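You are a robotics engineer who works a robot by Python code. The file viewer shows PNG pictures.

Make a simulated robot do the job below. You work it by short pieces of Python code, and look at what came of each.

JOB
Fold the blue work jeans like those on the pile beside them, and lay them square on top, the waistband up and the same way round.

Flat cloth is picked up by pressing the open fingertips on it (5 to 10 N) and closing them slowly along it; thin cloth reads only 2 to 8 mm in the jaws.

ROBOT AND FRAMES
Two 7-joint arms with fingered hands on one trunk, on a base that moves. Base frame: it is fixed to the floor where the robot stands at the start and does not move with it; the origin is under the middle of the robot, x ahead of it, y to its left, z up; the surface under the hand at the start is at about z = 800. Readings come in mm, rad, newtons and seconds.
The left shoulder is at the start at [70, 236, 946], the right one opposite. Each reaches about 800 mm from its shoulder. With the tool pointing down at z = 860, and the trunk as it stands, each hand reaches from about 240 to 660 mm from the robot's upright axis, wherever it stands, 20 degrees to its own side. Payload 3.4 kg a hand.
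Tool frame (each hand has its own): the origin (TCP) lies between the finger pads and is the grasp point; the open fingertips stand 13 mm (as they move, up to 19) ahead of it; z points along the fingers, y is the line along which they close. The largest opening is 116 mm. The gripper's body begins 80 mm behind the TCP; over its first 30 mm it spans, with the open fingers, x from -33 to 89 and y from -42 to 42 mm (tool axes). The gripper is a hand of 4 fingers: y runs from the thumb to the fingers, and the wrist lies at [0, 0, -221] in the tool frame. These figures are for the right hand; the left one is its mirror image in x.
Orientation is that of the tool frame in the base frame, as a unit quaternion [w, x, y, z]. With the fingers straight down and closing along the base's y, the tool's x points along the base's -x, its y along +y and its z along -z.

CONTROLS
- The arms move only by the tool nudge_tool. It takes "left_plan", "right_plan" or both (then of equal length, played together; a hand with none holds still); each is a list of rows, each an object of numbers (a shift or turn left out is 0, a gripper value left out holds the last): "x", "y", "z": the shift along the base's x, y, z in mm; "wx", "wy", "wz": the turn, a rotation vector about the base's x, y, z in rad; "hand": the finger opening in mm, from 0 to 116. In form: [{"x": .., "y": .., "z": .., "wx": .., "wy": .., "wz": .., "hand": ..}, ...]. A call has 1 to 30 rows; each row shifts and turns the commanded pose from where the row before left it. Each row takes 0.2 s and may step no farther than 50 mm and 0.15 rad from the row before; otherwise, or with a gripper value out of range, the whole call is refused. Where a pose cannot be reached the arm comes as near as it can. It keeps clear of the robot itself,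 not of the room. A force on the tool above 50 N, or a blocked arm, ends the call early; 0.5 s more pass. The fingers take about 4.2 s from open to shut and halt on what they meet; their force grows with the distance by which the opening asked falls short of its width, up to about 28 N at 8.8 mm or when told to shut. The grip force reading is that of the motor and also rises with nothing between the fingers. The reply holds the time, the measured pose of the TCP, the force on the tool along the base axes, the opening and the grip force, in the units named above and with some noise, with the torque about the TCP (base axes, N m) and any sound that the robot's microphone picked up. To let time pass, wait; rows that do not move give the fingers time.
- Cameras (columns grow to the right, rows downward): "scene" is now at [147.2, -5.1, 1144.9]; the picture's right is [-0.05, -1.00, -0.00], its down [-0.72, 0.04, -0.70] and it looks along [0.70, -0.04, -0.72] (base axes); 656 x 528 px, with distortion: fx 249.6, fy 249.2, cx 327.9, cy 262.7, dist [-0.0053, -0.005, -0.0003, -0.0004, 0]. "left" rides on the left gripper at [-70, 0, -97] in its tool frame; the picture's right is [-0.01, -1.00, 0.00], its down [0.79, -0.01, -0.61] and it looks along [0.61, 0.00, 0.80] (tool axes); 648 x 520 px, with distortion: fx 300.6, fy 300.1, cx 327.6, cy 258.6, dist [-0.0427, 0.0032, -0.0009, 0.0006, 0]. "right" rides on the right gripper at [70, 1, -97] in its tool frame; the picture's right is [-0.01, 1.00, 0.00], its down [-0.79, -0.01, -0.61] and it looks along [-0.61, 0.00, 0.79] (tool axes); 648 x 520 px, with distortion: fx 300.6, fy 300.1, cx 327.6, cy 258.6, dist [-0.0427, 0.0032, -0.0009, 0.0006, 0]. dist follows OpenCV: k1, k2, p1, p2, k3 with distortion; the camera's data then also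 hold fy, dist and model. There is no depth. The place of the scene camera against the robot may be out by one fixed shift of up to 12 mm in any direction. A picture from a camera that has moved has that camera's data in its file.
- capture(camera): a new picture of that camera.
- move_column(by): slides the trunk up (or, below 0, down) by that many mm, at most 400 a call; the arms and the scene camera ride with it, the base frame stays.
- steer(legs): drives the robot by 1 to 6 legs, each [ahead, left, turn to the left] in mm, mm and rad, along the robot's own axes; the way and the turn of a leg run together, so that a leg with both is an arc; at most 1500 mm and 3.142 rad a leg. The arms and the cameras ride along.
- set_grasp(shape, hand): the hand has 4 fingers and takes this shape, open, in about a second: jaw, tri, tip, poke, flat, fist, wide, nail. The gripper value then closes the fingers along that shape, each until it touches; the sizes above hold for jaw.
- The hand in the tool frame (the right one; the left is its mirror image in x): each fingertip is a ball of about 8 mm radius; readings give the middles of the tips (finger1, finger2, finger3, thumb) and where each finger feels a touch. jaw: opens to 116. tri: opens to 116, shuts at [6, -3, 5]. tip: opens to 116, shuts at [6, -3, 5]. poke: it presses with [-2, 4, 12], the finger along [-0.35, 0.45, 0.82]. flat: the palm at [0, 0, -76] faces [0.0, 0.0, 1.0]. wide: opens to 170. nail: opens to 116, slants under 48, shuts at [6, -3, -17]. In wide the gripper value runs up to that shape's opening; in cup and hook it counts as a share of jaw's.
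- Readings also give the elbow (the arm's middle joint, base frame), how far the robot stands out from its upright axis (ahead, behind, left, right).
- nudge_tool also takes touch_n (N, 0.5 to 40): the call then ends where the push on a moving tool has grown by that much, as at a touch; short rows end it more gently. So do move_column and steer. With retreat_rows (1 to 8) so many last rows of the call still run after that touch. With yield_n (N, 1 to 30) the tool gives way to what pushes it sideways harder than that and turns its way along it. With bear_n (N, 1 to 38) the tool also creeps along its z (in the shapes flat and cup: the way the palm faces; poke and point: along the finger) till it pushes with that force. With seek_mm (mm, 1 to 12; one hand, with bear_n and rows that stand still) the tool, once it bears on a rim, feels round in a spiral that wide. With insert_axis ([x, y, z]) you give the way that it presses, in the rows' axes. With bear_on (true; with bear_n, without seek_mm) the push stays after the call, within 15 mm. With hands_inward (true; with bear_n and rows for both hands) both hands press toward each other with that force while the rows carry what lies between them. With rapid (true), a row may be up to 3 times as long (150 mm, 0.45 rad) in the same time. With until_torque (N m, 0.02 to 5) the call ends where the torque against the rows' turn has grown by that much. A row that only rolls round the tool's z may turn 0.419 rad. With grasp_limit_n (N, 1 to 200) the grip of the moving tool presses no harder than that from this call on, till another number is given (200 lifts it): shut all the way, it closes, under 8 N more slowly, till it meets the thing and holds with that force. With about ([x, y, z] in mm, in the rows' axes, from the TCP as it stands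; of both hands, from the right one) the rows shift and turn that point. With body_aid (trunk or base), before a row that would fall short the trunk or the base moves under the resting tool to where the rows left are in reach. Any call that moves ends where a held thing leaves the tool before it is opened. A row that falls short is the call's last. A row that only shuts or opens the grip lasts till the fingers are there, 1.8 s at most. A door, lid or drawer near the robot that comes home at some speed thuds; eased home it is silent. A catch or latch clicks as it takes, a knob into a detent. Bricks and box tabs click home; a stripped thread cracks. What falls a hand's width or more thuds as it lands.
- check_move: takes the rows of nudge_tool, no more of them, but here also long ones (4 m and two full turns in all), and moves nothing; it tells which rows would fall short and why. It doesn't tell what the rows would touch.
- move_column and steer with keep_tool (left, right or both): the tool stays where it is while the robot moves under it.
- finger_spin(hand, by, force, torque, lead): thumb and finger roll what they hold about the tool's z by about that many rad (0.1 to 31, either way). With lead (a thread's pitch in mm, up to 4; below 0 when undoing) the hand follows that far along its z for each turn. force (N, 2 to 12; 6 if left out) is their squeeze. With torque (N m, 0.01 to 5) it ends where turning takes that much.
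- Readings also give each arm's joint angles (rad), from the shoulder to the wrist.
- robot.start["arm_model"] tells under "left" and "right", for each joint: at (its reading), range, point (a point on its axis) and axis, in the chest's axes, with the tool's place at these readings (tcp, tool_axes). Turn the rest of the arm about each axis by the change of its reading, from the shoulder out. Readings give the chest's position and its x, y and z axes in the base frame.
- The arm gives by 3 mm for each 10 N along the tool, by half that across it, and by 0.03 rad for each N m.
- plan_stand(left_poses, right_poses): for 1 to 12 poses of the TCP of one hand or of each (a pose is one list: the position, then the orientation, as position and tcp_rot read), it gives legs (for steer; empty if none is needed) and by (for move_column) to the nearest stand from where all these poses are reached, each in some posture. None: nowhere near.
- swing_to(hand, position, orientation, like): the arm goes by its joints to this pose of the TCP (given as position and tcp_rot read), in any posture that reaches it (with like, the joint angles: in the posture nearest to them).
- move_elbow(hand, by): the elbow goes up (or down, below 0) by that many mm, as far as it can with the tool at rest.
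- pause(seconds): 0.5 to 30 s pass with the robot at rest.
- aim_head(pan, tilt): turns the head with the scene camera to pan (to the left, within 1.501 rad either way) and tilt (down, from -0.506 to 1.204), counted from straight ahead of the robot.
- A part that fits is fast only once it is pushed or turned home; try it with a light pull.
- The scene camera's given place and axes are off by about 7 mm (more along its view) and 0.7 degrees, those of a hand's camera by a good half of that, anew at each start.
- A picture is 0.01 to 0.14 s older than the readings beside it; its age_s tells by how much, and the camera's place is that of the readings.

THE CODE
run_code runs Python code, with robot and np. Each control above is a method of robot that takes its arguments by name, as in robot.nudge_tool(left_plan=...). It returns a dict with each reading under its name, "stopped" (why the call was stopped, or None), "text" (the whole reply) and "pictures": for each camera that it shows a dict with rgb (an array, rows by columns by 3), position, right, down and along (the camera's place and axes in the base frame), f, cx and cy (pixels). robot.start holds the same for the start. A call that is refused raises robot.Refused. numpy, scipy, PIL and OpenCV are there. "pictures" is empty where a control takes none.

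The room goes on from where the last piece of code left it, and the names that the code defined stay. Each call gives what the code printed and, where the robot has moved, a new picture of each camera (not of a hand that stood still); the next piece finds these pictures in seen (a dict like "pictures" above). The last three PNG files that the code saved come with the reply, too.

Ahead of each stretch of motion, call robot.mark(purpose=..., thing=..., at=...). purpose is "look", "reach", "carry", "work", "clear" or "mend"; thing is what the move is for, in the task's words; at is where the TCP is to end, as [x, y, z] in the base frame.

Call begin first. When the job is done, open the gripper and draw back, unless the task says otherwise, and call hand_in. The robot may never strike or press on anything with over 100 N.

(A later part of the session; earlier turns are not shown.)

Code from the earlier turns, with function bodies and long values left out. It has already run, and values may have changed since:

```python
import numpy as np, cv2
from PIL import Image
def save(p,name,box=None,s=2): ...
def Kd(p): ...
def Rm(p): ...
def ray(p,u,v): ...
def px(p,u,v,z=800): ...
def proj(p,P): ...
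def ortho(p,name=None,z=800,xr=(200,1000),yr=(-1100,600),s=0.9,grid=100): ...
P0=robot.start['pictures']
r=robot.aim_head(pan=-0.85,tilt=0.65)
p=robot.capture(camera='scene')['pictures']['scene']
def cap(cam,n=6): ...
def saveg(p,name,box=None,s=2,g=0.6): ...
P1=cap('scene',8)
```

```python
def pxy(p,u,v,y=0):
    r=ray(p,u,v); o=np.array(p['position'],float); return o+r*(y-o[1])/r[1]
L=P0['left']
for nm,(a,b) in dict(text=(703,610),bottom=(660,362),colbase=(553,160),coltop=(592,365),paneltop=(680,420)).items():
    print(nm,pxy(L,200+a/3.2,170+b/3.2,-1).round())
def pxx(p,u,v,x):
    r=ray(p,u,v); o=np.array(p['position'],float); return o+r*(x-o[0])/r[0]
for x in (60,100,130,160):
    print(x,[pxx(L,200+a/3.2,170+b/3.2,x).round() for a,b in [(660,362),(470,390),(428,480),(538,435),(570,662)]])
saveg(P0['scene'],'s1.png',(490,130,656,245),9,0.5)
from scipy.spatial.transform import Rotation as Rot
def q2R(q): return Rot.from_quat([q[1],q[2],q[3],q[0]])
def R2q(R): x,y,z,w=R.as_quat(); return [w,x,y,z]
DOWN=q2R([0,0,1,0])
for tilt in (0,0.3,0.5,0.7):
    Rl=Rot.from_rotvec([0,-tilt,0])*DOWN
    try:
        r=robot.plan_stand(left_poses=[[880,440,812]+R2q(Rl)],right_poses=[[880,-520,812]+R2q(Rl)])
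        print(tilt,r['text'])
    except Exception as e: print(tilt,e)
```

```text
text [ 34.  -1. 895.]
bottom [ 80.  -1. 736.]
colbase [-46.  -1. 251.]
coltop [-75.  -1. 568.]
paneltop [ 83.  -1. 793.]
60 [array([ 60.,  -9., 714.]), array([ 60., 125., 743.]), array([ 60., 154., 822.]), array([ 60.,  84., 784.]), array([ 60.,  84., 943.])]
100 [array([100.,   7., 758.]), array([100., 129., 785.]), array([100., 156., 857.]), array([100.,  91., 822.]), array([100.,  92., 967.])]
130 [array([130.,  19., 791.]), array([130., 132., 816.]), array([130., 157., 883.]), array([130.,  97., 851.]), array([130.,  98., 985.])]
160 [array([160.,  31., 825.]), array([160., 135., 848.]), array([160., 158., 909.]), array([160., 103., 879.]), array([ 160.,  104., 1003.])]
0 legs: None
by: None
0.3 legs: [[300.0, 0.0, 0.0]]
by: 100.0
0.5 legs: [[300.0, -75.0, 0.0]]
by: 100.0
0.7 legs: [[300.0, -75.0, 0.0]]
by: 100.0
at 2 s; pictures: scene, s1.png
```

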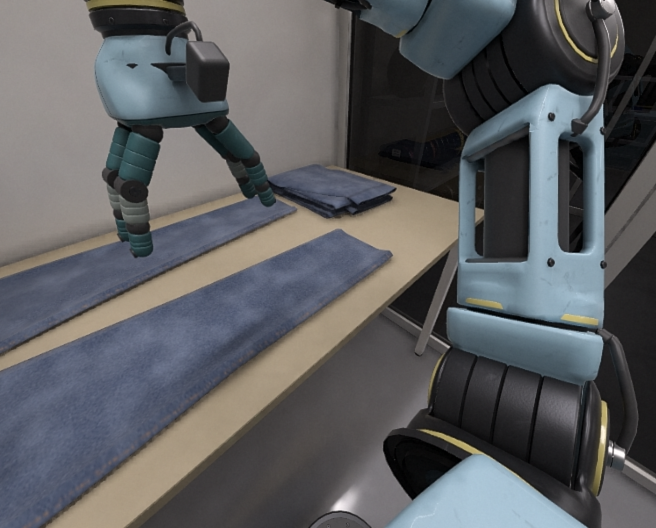

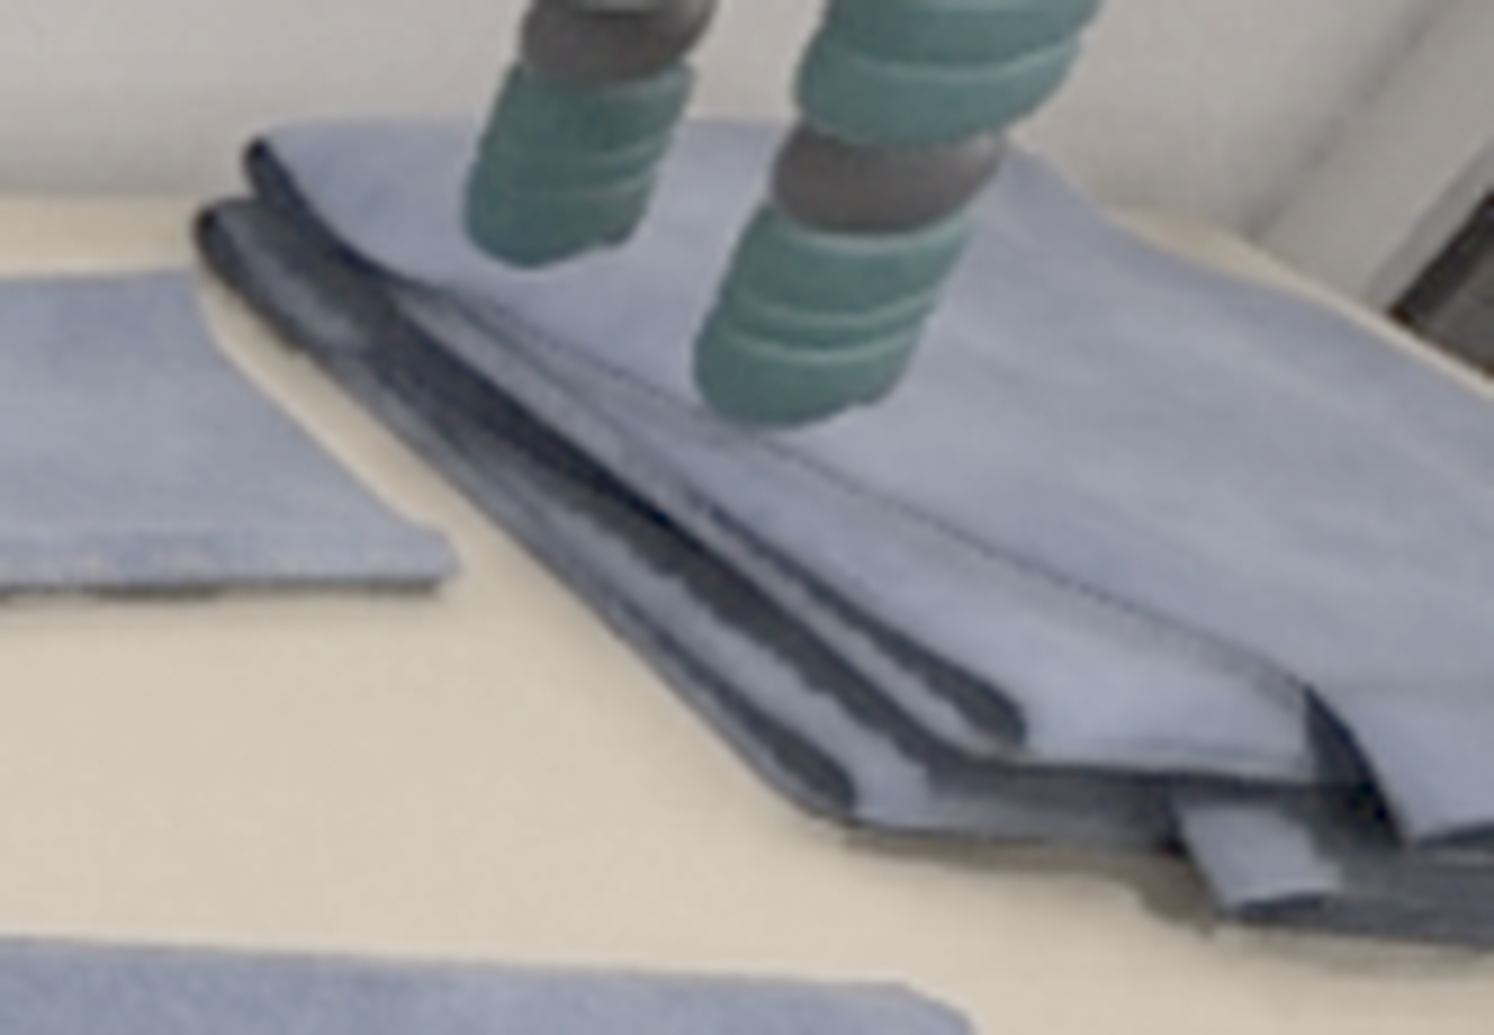

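```python
def st(r,keys=('position','force','grip_width','finger_force','elbow')):
    print('t',r['clock'],'stopped',r['stopped'],'base',r['robot x, y, heading'],'chest',r['chest position'])
    for h in ('left','right'):
        print(' ',h,*[f"{k}={r.get(h+'_'+k)}" for k in keys], 'q',r[h+'_joint angles'])
    for ln in r['text'].split('\n'):
        if not ln.startswith(('clock','left_','right_','trunk','robot x','stands','chest','head')) or 'touch' in ln: print('  >',ln)
    global S; S=r
robot.mark(purpose="reach",thing="far leg of the jeans",at=[690,85,1264])
r=robot.move_column(by=150); st(r)
r=robot.steer(legs=[[240,-55,-0.062]]); st(r)
```

```text
t 4.0 stopped None base [2.1, -3.0, -0.001] chest [2.6, -0.4, 1096.7]
  left position=[437.2, 170.8, 1263.5] force=[0.7, -0.1, -0.1] grip_width=115.9 finger_force=0.1 elbow=[196.0, 287.0, 1336.0] q [2.73, 0.265, -2.311, 0.972, -0.529, 2.005, -1.061]
  right position=[373.5, -174.1, 1190.4] force=[0.0, 0.2, 0.0] grip_width=115.9 finger_force=0.1 elbow=[170.0, -379.0, 1309.0] q [2.759, 0.639, -2.075, 1.616, -0.663, 1.843, 2.431]
t 6.7 stopped None base [238.4, -60.5, -0.051] chest [239.4, -60.1, 1096.7]
  left position=[681.9, 87.8, 1264.5] force=[0.1, 0.1, -0.1] grip_width=115.9 finger_force=0.1 elbow=[448.0, 217.0, 1336.0] q [2.73, 0.265, -2.311, 0.972, -0.529, 2.007, -1.061]
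  right position=[600.1, -253.3, 1191.3] force=[0.1, 0.8, 0.1] grip_width=115.9 finger_force=0.0 elbow=[387.0, -447.0, 1309.0] q [2.761, 0.639, -2.075, 1.616, -0.663, 1.845, 2.431]
at 7 s; pictures: scene, right, left
```

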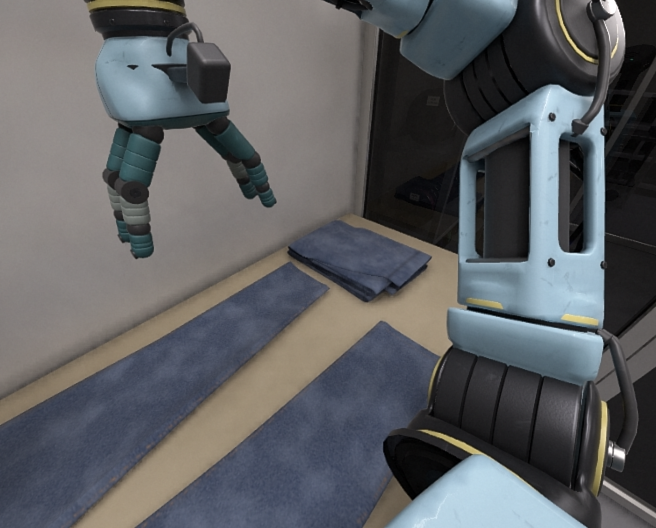

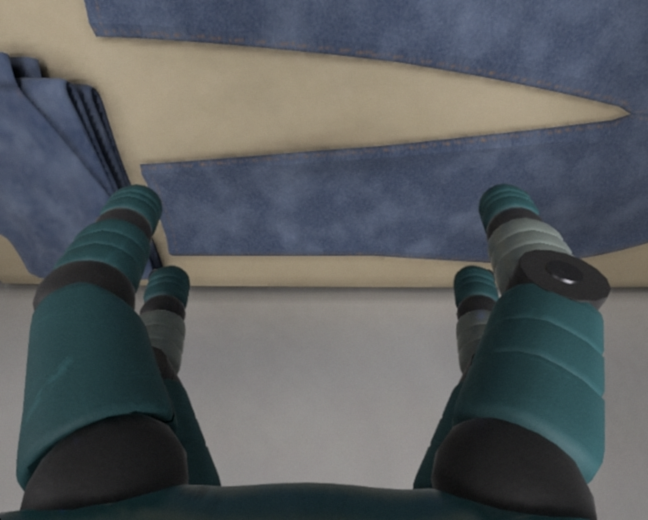

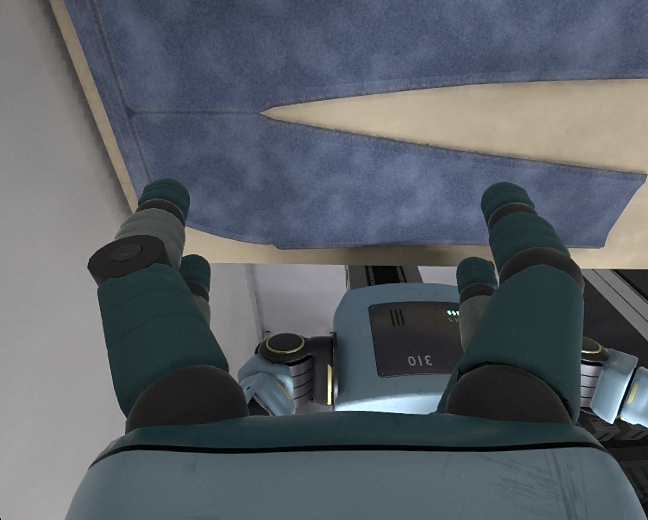

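```python
P2={c:cap(c,6) for c in ('scene','right','left')}
saveg(P2['scene'],'s1.png',(275,205,445,315),8,0.55)
a=ortho(P2['left'],z=803,xr=(250,1050),yr=(-700,600),s=1.1)
b=ortho(P2['right'],z=803,xr=(450,1050),yr=(-1000,300),s=1.1)
Image.fromarray(np.vstack([a,b])).save('o0.png')
a=ortho(P2['scene'],z=803,xr=(400,1050),yr=(-1050,-450),s=1.3)
b=ortho(P2['scene'],z=845,xr=(400,1050),yr=(-1050,-450),s=1.3)
Image.fromarray(np.hstack([a,b])).save('o1.png')
```

```text
at 7 s; pictures: s1.png, o0.png, o1.png
```

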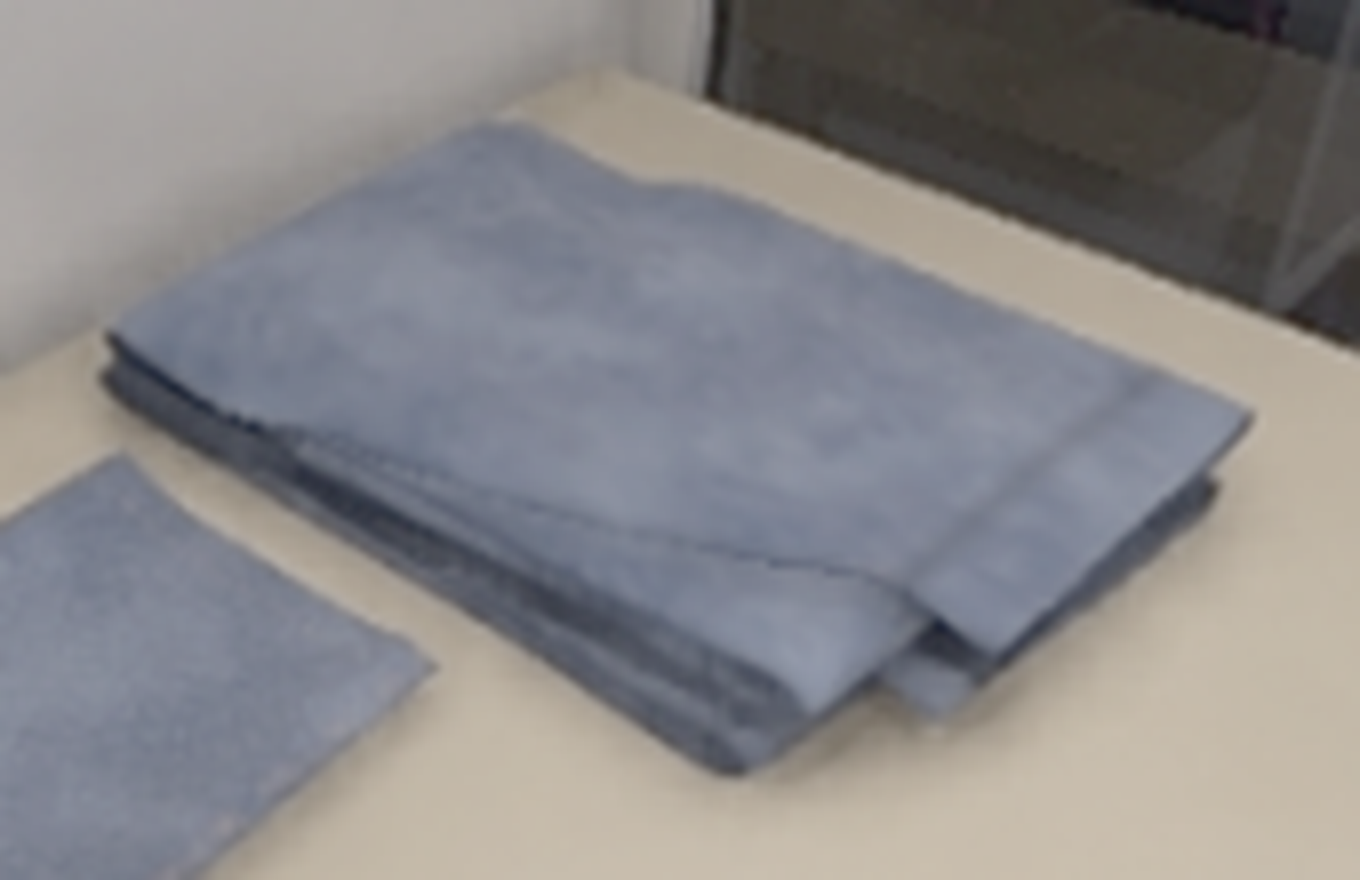

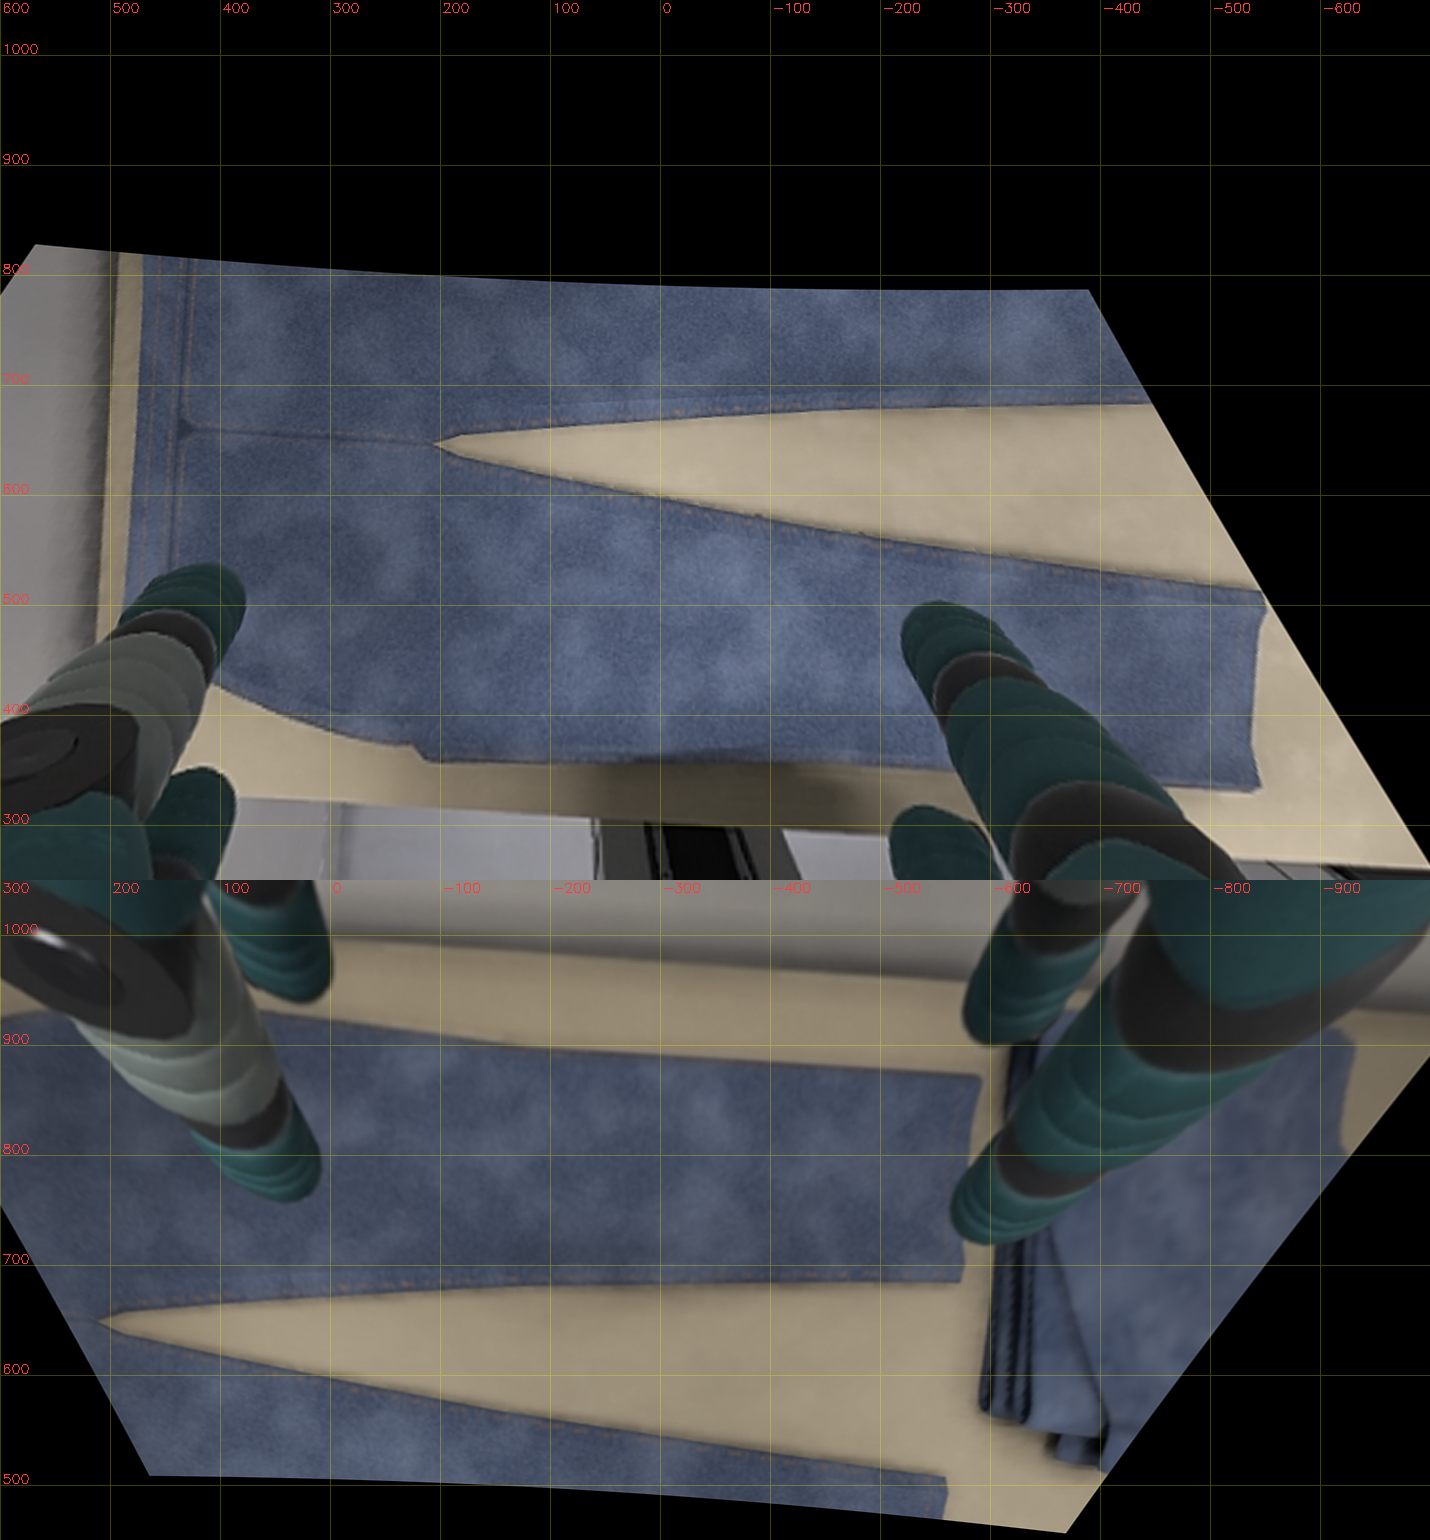

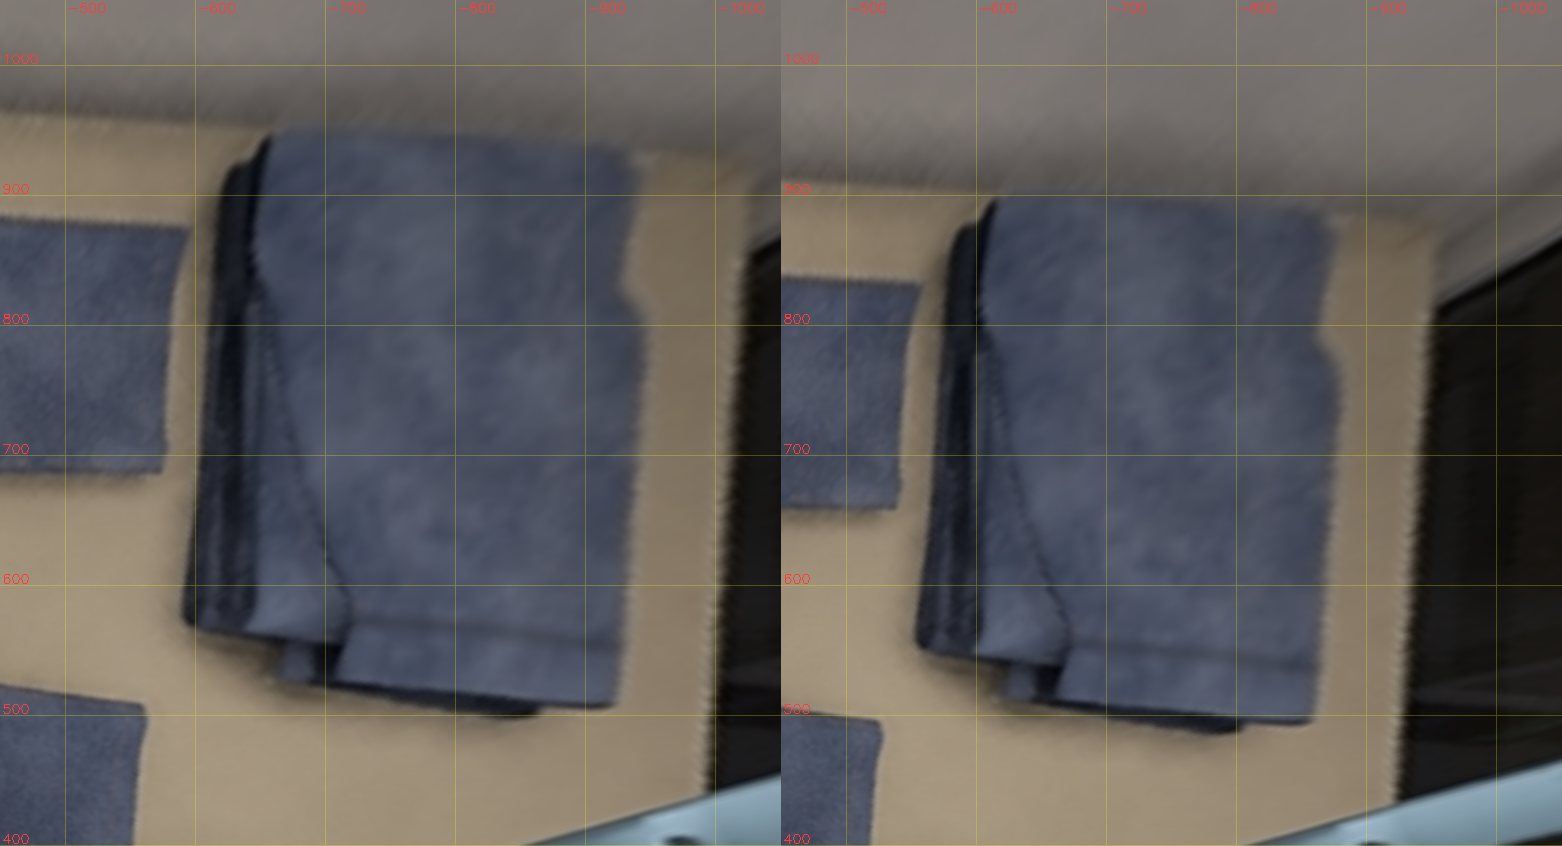

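```python
def tri(obs):
    A=np.zeros((3,3)); b=np.zeros(3); Ls=[]
    for o,d in obs:
        d=d/np.linalg.norm(d); M=np.eye(3)-np.outer(d,d); A+=M; b+=M@o; Ls.append((o,M))
    P=np.linalg.solve(A,b); return P,[round(float(np.linalg.norm(M@(P-o))),1) for o,M in Ls]
def ob(p,x,y,z): o=np.array(p['position'],float); return (o,np.array([x,y,z])-o)
F={'crotch':[ob(P0['scene'],658,207,800),ob(P2['left'],646,206,803),ob(P2['right'],648,211,803)],
 'nearhem_in':[ob(P0['scene'],523,-588,800),ob(P0['right'],516,-570,800),ob(P1,523,-575,800),ob(P2['left'],512,-546,803),ob(P2['right'],508,-558,803),ob(P2['scene'],508,-558,803)],
 'farhem_out':[ob(P0['scene'],920,-635,800),ob(P2['right'],872,-591,803),ob(P2['scene'],874,-593,803)],
 'farhem_in':[ob(P0['scene'],708,-605,800),ob(P1,703,-590,800),ob(P2['right'],685,-573,803),ob(P2['scene'],686,-574,803)],
 'notch':[ob(P0['scene'],361,220,800),ob(P0['left'],355,213,800),ob(P2['left'],360,213,803)],
 'wb_seam':[ob(P0['scene'],678,447,800),ob(P2['left'],661,430,803)],
 'pile_wb_R':[ob(P1,558,-982,800),ob(P2['scene'],508,-921,803)],
 'pile_wb_L':[ob(P1,575,-748,800),ob(P2['scene'],526,-706,803),ob(P2['right'],513,-702,803)],
 'pile_far_R':[ob(P1,1022,-1008,800),ob(P2['scene'],932,-940,803)],
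 'pile_nearfold_L':[ob(P1,610,-672,800),ob(P2['scene'],567,-638,803),ob(P2['right'],556,-632,803)],
 'table_corner':[ob(P1,948,-1050,800),ob(P2['scene'],928,-1028,803)]}
for k,v in F.items():
    P,e=tri(v); print(k,P.round(),e)
saveg(P2['right'],'s1.png',(0,30,200,300),4,0.55)
```

```text
crotch [647. 204. 808.] [1.9, 0.8, 1.3]
nearhem_in [ 508. -555.  810.] [8.8, 2.3, 3.6, 11.7, 1.1, 2.6]
farhem_out [ 849. -572.  831.] [4.1, 3.4, 3.2]
farhem_in [ 678. -566.  817.] [5.5, 1.4, 3.7, 3.1]
notch [358. 214. 804.] [2.7, 2.0, 2.6]
wb_seam [661. 429. 810.] [3.1, 3.1]
pile_wb_R [ 492. -844.  854.] [0.9, 0.9]
pile_wb_L [ 514. -659.  847.] [1.1, 2.6, 1.7]
pile_far_R [ 863. -844.  864.] [0.4, 0.4]
pile_nearfold_L [ 553. -602.  841.] [1.1, 1.7, 1.3]
table_corner [  916. -1011.   814.] [1.0, 1.0]
at 7 s; pictures: s1.png
```

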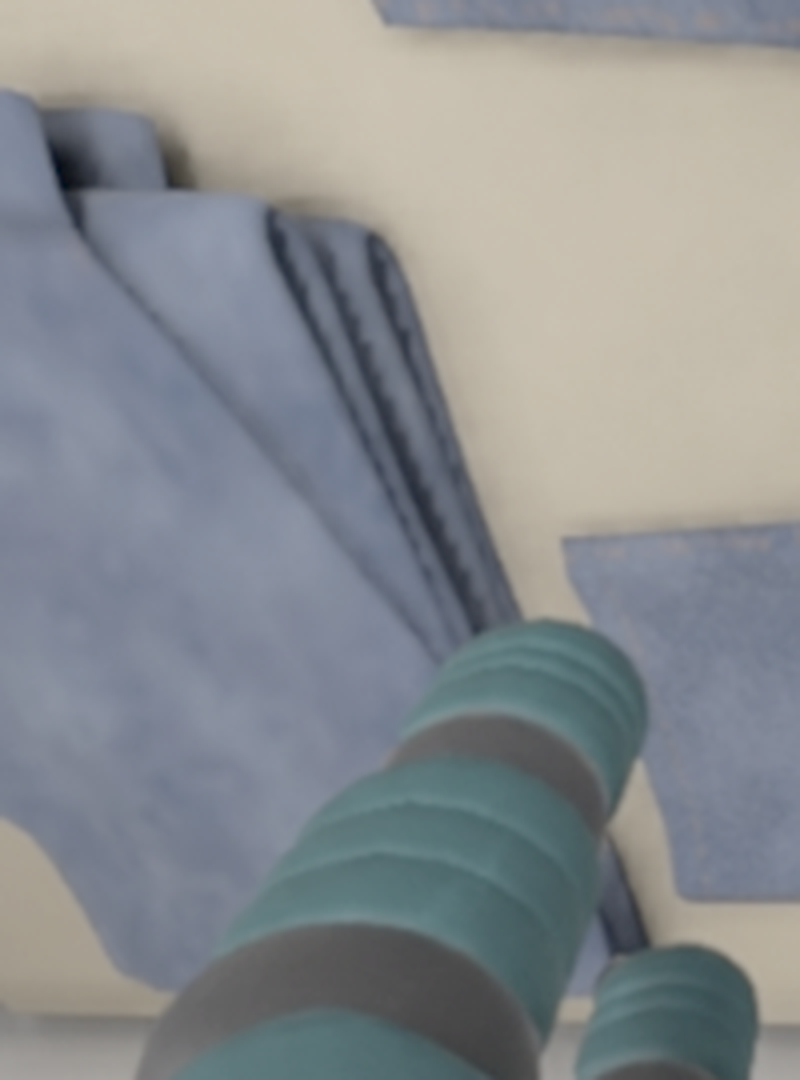

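```python
from scipy.spatial.transform import Slerp
A=-0.065
U=np.array([np.cos(A),np.sin(A),0]); V=np.array([-np.sin(A),np.cos(A),0]); Z=np.array([0,0,1.])
def Rz(a): return Rot.from_rotvec([0,0,a])
def ori(hand,yaw,tilt,roll=0):
    # fingers lean toward heading 'yaw' by 'tilt'; camera on the far/top side; closing axis level
    base=DOWN if hand=='left' else Rz(np.pi)*DOWN
    return Rz(yaw)*Rot.from_rotvec([0,-tilt,0])*base*Rot.from_rotvec([0,0,roll])
def pose(h,r=None):
    r=r or S; return np.array(r[h+'_position'],float),q2R(r[h+'_tcp_rot'])
def rows_from(poses,hands=None):
    out=[]
    for i in range(1,len(poses)):
        d=poses[i][0]-poses[i-1][0]; w=(poses[i][1]*poses[i-1][1].inv()).as_rotvec()
        row=dict(x=float(d[0]),y=float(d[1]),z=float(d[2]),wx=float(w[0]),wy=float(w[1]),wz=float(w[2]))
        if hands is not None and hands[i-1] is not None: row['hand']=float(hands[i-1])
        out.append(row)
    return out
def ease(n,k=0.25):
    t=(np.arange(n)+0.5)/n; v=np.minimum(1,np.minimum(t,1-t)/k); v=np.maximum(v,0.15)
    return np.r_[0,np.cumsum(v)/v.sum()]
def path(ways,n,k=0.2,smooth=True):
    # ways: list of (t,pos,Rot), t from 0 to 1
    from scipy.interpolate import PchipInterpolator
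    ts=np.array([w[0] for w in ways],float); P=np.array([w[1] for w in ways],float)
    s=np.clip(ease(n,k) if k else np.linspace(0,1,n+1),0,1)
    pos=PchipInterpolator(ts,P)(s) if smooth else np.array([np.interp(s,ts,P[:,i]) for i in range(3)]).T
    R=Slerp(ts,Rot.concatenate([w[2] for w in ways]))(s)
    return [(pos[i],R[i]) for i in range(n+1)]
def mx(rows): return round(max(np.linalg.norm([r['x'],r['y'],r['z']]) for r in rows),1),round(max(np.linalg.norm([r['wx'],r['wy'],r['wz']]) for r in rows),3)
T1=0.26
pl,Rl=pose('left'); pr,Rr=pose('right')
GL=np.array([858,408,880.]); GR=np.array([852,-526,880.])
n=26
lp=rows_from(path([(0,pl,Rl),(1,GL,ori('left',A,T1))],n,0.15),[70]*n)
Rmid=Rz(np.pi/2)*Rot.from_rotvec([0,0,0])*Rr
Rmid=Rot.from_rotvec([0,-T1/2,0])*Rmid
rp=rows_from(path([(0,pr,Rr),(0.5,(pr+GR)/2+[-20,0,0],Rmid),(1,GR,ori('right',A,T1))],n,0.15),[70]*n)
print(mx(lp),mx(rp))
print(robot.check_move(left_plan=lp+[dict(z=-35),dict(z=-35)],right_plan=rp+[dict(z=-35),dict(z=-35)])['text'])
```

```text
(np.float64(24.0), np.float64(0.012)) (np.float64(23.5), np.float64(0.142))
every row is in reach
left fingertips at the last pose, as now bent (base frame): [[882.0, 474.0, 809.0], [846.0, 476.0, 800.0], [837.0, 344.0, 800.0], [874.0, 342.0, 809.0]]
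right fingertips at the last pose, as now bent (base frame): [[867.0, -593.0, 810.0], [830.0, -590.0, 800.0], [839.0, -458.0, 800.0], [875.0, -461.0, 810.0]]
at 7 s; pictures: scene
```

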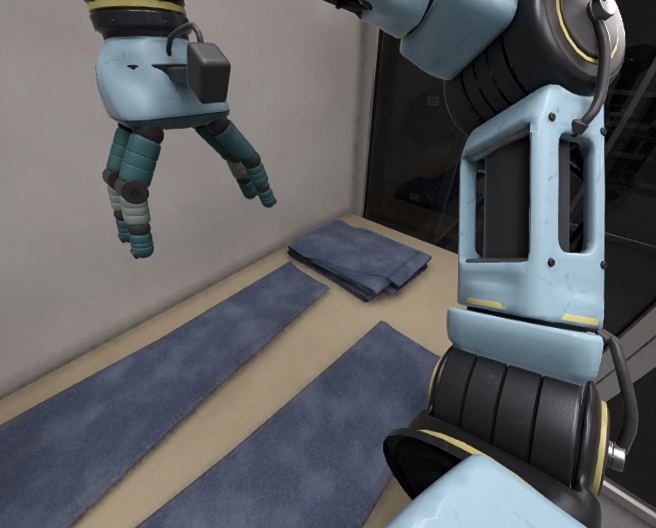

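```python
robot.mark(purpose="reach",thing="far leg of the jeans, waist and hem corners",at=[852,-526,880])
r=robot.nudge_tool(left_plan=lp,right_plan=rp); st(r)
r=robot.aim_head(pan=0.0,tilt=1.05); st(r)
print(r['left_fingertips'],r['right_fingertips'],r['left_tcp_rot'],r['right_tcp_rot'])
```

```text
t 13.3 stopped None base [238.4, -60.5, -0.053] chest [241.2, -59.8, 1096.8]
  left position=[858.2, 409.2, 879.7] force=[1.5, -0.4, 0.7] grip_width=68.8 finger_force=0.0 elbow=[497.0, 380.0, 1131.0] q [1.859, 1.0, -2.093, 0.99, -1.265, 1.168, -1.66]
  right position=[851.6, -525.7, 879.2] force=[0.0, 0.4, -0.7] grip_width=69.3 finger_force=0.1 elbow=[490.0, -491.0, 1127.0] q [1.773, 0.813, -2.0, 0.906, -1.304, 1.178, -1.511]
  > left joints allow a turn about the tool's z of: [1.222, -4.712]
  > right joints allow a turn about the tool's z of: [4.538, -1.396]
t 14.9 stopped None base [238.4, -60.5, -0.051] chest [241.2, -59.8, 1096.8]
  left position=[858.2, 409.2, 879.6] force=[1.2, -0.3, 0.6] grip_width=68.8 finger_force=0.1 elbow=[497.0, 380.0, 1131.0] q [1.859, 1.0, -2.093, 0.99, -1.265, 1.168, -1.662]
  right position=[851.3, -525.3, 879.6] force=[0.4, 0.1, -1.0] grip_width=69.3 finger_force=0.1 elbow=[489.0, -490.9, 1127.0] q [1.775, 0.817, -2.0, 0.911, -1.306, 1.178, -1.508]
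[[-19.3, 42.2, 4.5], [18.6, 43.3, 4.5], [18.7, -42.7, 4.9], [-19.7, -42.0, 4.5]] [[19.0, 42.8, 4.0], [-18.4, 42.7, 4.2], [-19.2, -42.9, 4.3], [19.0, -43.3, 4.7]] [0.129, 0.033, 0.991, -0.003] [0.005, 0.991, -0.032, 0.129]
at 15 s; pictures: scene, right, left
```

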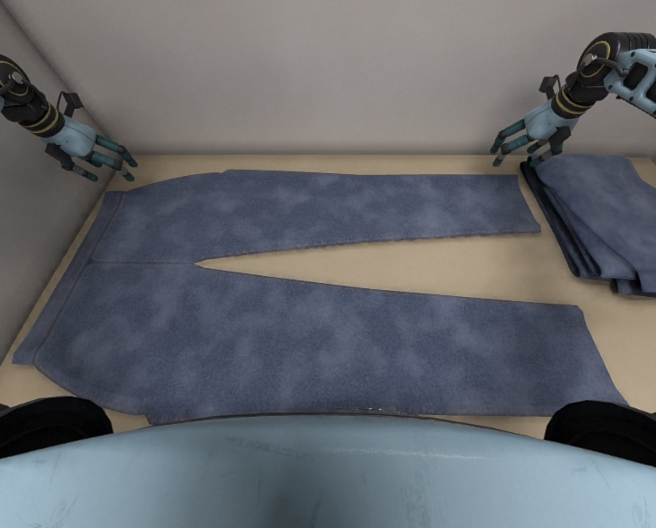

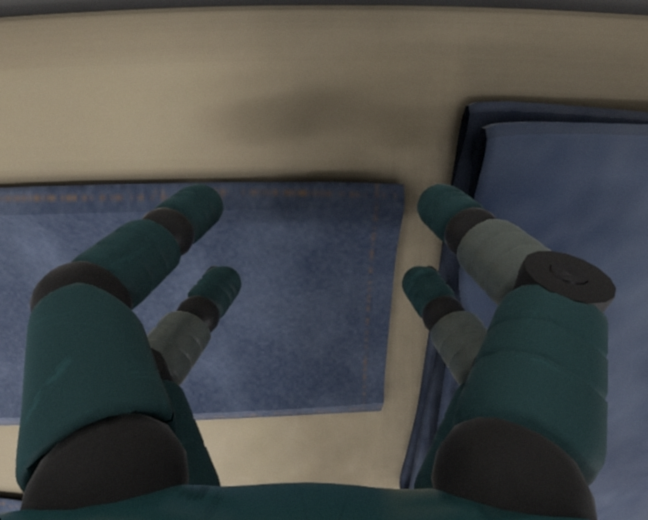

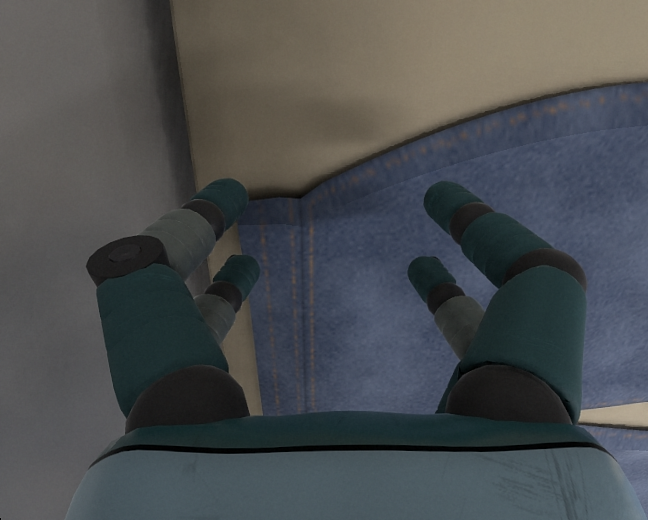

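```python
P3={c:cap(c,4) for c in ('scene','right','left')}
def tips(h,r=None):
    r=r or S; p,R=pose(h,r); return p+R.apply(np.array(r[h+'_fingertips']))
def dots(im,pts,xr,yr,s,col=(255,0,0),rad=8):
    for t in pts: cv2.circle(im,(int((yr[1]-t[1])*s),int((xr[1]-t[0])*s)),int(rad*s),col,1)
    return im
a=ortho(P3['left'],z=807,xr=(700,1000),yr=(250,550),s=2.5,grid=50); dots(a,tips('left'),(700,1000),(250,550),2.5)
b=ortho(P3['right'],z=807,xr=(700,1000),yr=(-700,-400),s=2.5,grid=50); dots(b,tips('right'),(700,1000),(-700,-400),2.5)
Image.fromarray(np.hstack([a,b])).save('o0.png')
ortho(P3['scene'],'o1.png',z=807,xr=(250,1050),yr=(-950,600),s=1.0)
saveg(P3['scene'],'s1.png',(500,140,656,310),6,0.55)
print(tips('left').round(),tips('right').round())
```

```text
[[881. 450. 880.]
 [844. 454. 871.]
 [839. 368. 870.]
 [876. 366. 880.]] [[ 868. -569.  881.]
 [ 832. -567.  871.]
 [ 837. -481.  870.]
 [ 874. -483.  880.]]
at 15 s; pictures: o0.png, o1.png, s1.png
```

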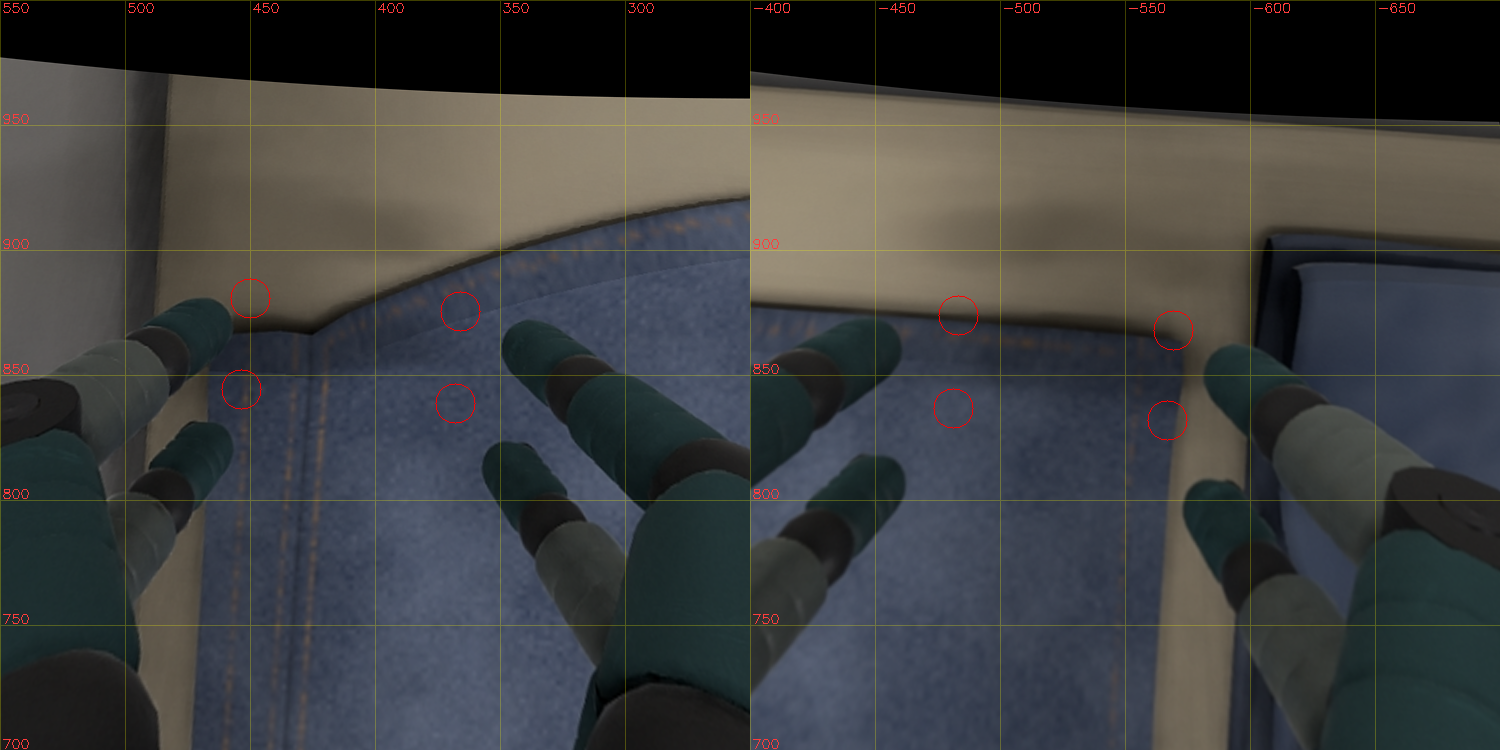

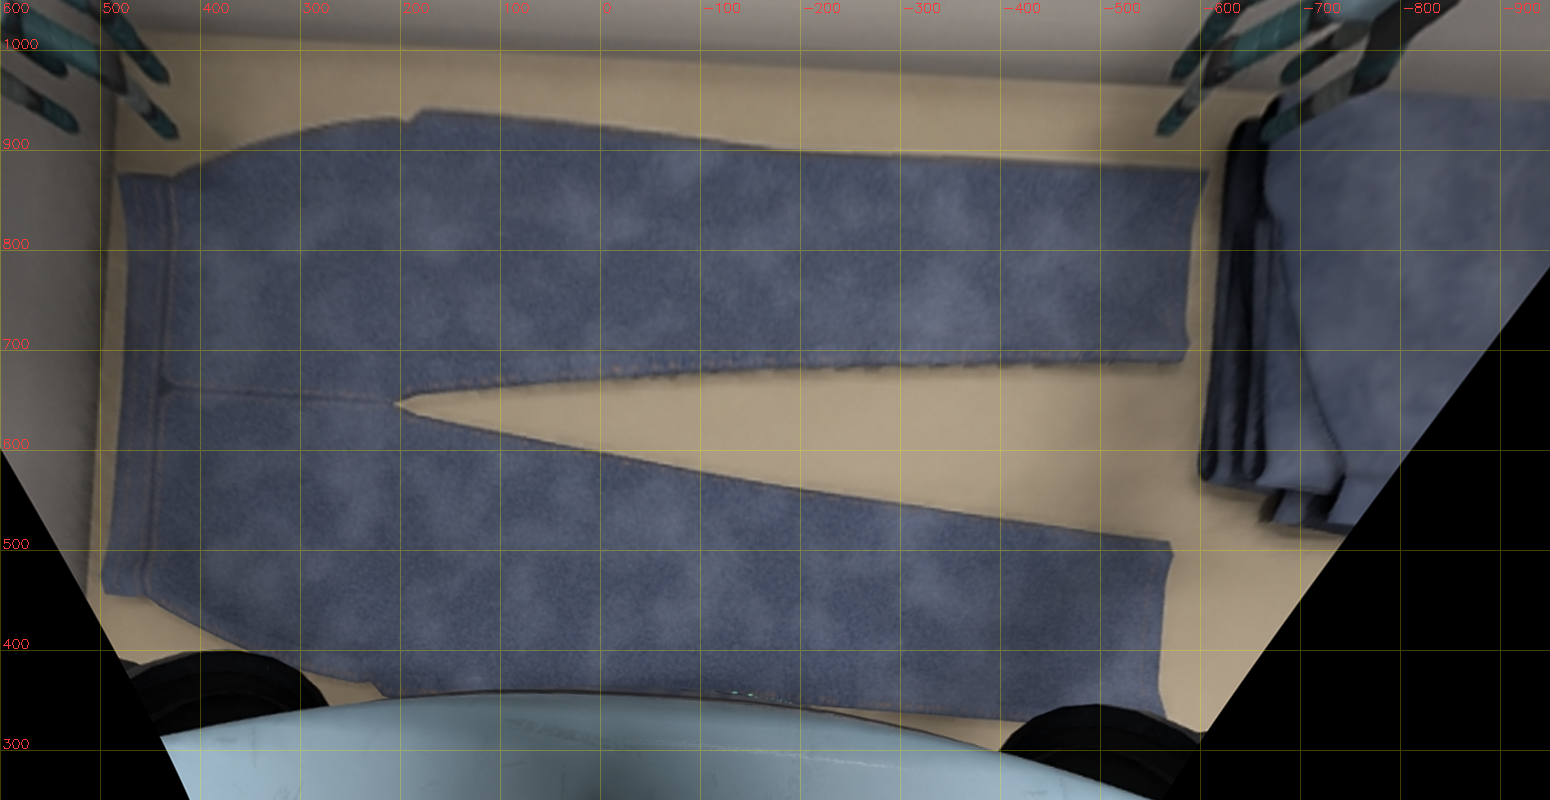

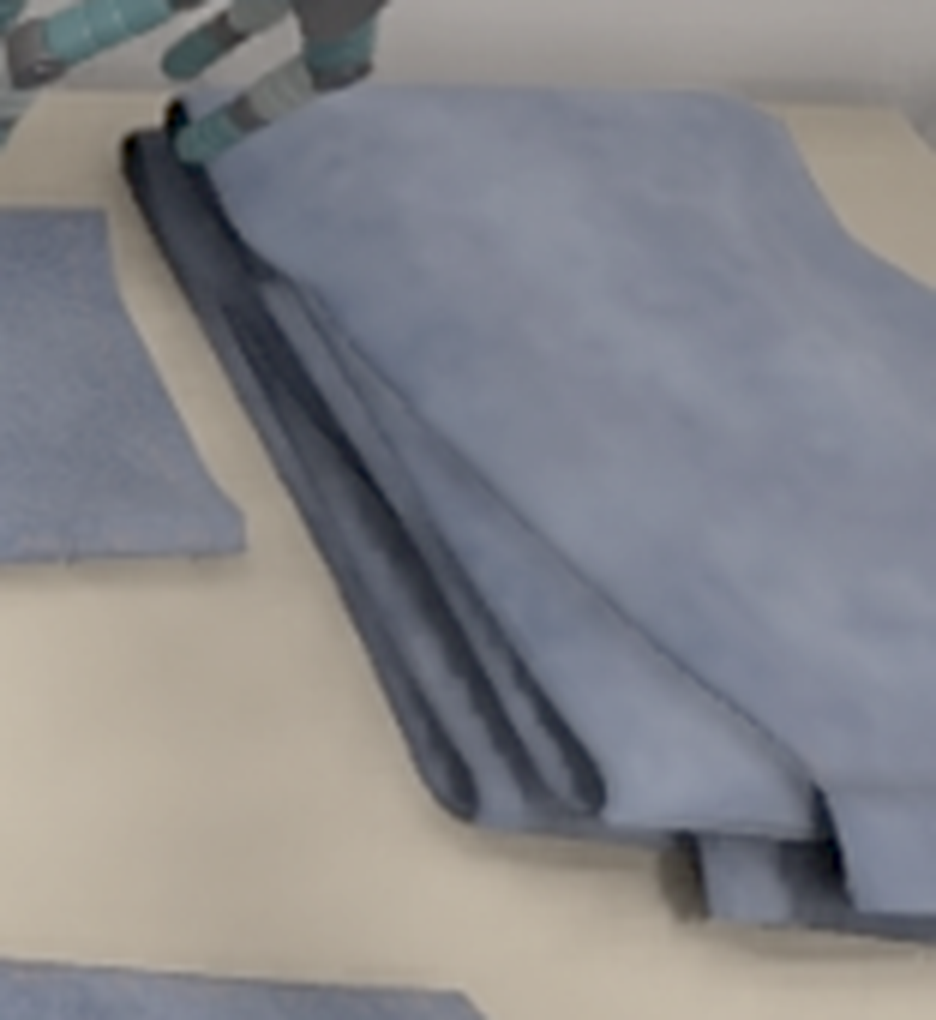

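```python
pl,Rl=pose('left'); pr,Rr=pose('right')
n=6
lp=rows_from(path([(0,pl,Rl),(1,np.array([851,404,828.]),ori('left',A,T1))],n,0.3))
rp=rows_from(path([(0,pr,Rr),(1,np.array([847,-512,828.]),ori('right',A,T1))],n,0.3))
robot.mark(purpose="reach",thing="far leg of the jeans, waist and hem corners",at=[847,-512,818])
r=robot.nudge_tool(left_plan=lp,right_plan=rp); st(r)
r=robot.nudge_tool(left_plan=[{}]*6,right_plan=[{}]*6,bear_n=7); st(r)
print(tips('left').round(),tips('right').round())
```

```text
t 16.5 stopped None base [238.4, -60.5, -0.053] chest [241.2, -59.8, 1097.1]
  left position=[850.9, 404.3, 827.4] force=[0.8, -0.5, 1.1] grip_width=68.8 finger_force=0.0 elbow=[496.0, 383.0, 1114.0] q [1.761, 1.019, -2.1, 1.04, -1.278, 1.051, -1.632]
  right position=[846.9, -512.3, 827.7] force=[0.4, -0.1, 0.0] grip_width=69.3 finger_force=0.1 elbow=[490.0, -492.0, 1112.0] q [1.709, 0.817, -2.054, 0.972, -1.304, 1.054, -1.454]
  > left joints allow a turn about the tool's z of: [1.396, -4.712]
  > right joints allow a turn about the tool's z of: [4.538, -1.571]
t 17.9 stopped None base [238.4, -60.5, -0.053] chest [239.7, -59.3, 1097.3]
  left position=[852.6, 404.1, 821.0] force=[0.2, 0.0, 2.7] grip_width=68.8 finger_force=0.0 elbow=[500.0, 380.0, 1111.0] q [1.735, 1.002, -2.094, 1.014, -1.267, 1.037, -1.642]
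  right position=[849.1, -511.7, 819.4] force=[-0.6, -0.4, 5.7] grip_width=69.2 finger_force=0.1 elbow=[495.0, -487.0, 1105.9] q [1.676, 0.794, -2.044, 0.929, -1.292, 1.044, -1.473]
  > left joints allow a turn about the tool's z of: [1.222, -4.712]
  > right joints allow a turn about the tool's z of: [4.538, -1.396]
[[875. 445. 822.]
 [839. 448. 812.]
 [833. 363. 811.]
 [870. 361. 822.]] [[ 866. -556.  820.]
 [ 830. -553.  811.]
 [ 834. -468.  810.]
 [ 871. -470.  820.]]
at 18 s; pictures: scene, right, left
```

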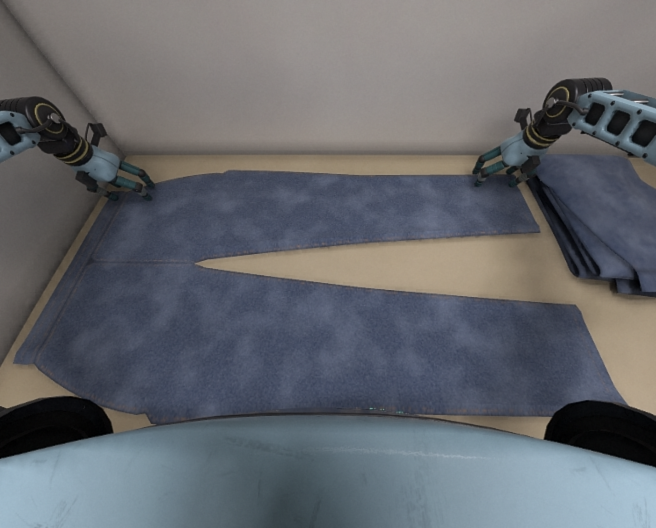

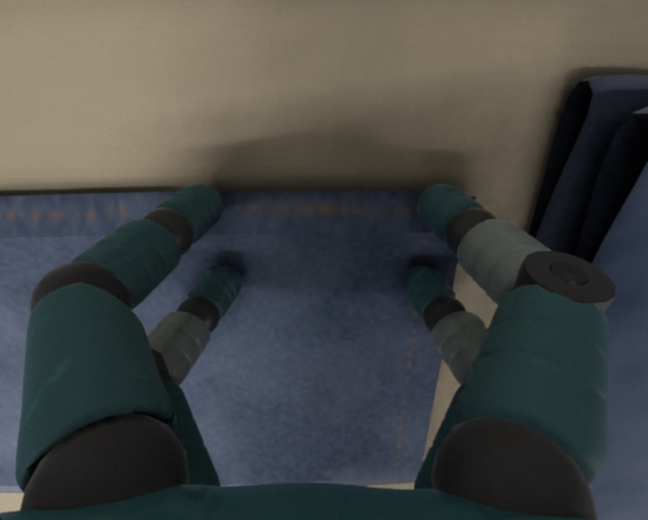

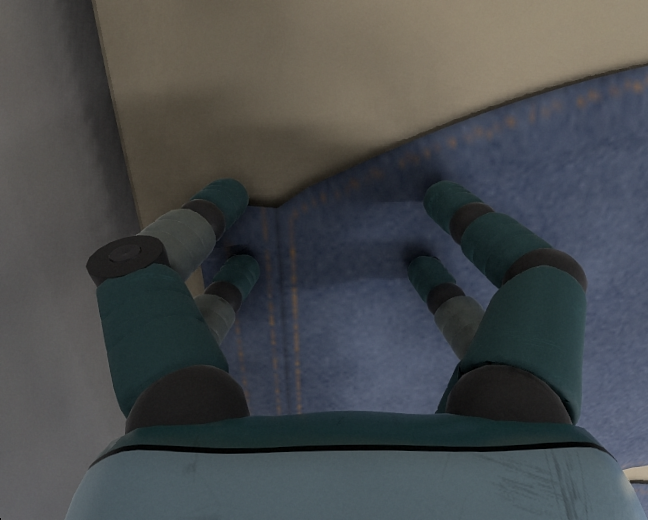

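```python
def touch(r):
    print({k:v for k,v in r.items() if 'touch' in k or 'feel' in k})
robot.mark(purpose="work",thing="far leg of the jeans: pinch",at=[849,-512,819])
cl=[{}]*3+[{'hand':float(max(0,70-5*(i+1)))} for i in range(14)]+[{'hand':0.}]*2
r=robot.nudge_tool(left_plan=cl,right_plan=cl,bear_n=7); st(r); touch(r)
print(r['left_fingertips'],r['right_fingertips'])
```

```text
t 23.0 stopped stopped in row 15 (left hand): the held thing left the tool; the commanded pose is now the measured one base [238.4, -60.5, -0.051] chest [239.9, -59.8, 1097.0]
  left position=[854.0, 399.6, 819.9] force=[0.2, -4.6, 3.6] grip_width=11.8 finger_force=21.2 elbow=[501.0, 379.0, 1109.0] q [1.726, 0.997, -2.084, 1.005, -1.253, 1.038, -1.644]
  right position=[851.1, -509.6, 820.2] force=[-0.8, 3.9, 3.4] grip_width=7.7 finger_force=9.9 elbow=[497.0, -485.0, 1106.0] q [1.67, 0.784, -2.033, 0.911, -1.279, 1.054, -1.482]
  > left joints allow a turn about the tool's z of: [1.222, -4.712]
  > right joints allow a turn about the tool's z of: [4.538, -1.396]
  > stopped in row 15 (left hand): the held thing left the tool; the commanded pose is now the measured one
{}
[[-18.6, 2.8, 1.1], [19.3, 2.9, -0.2], [19.2, -15.6, 2.6], [-18.7, -7.7, 2.0]] [[18.7, 5.6, 1.7], [-19.0, 3.5, 0.7], [-18.5, -13.6, 4.0], [18.6, -6.6, 3.4]]
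at 23 s; pictures: scene, right, left
```

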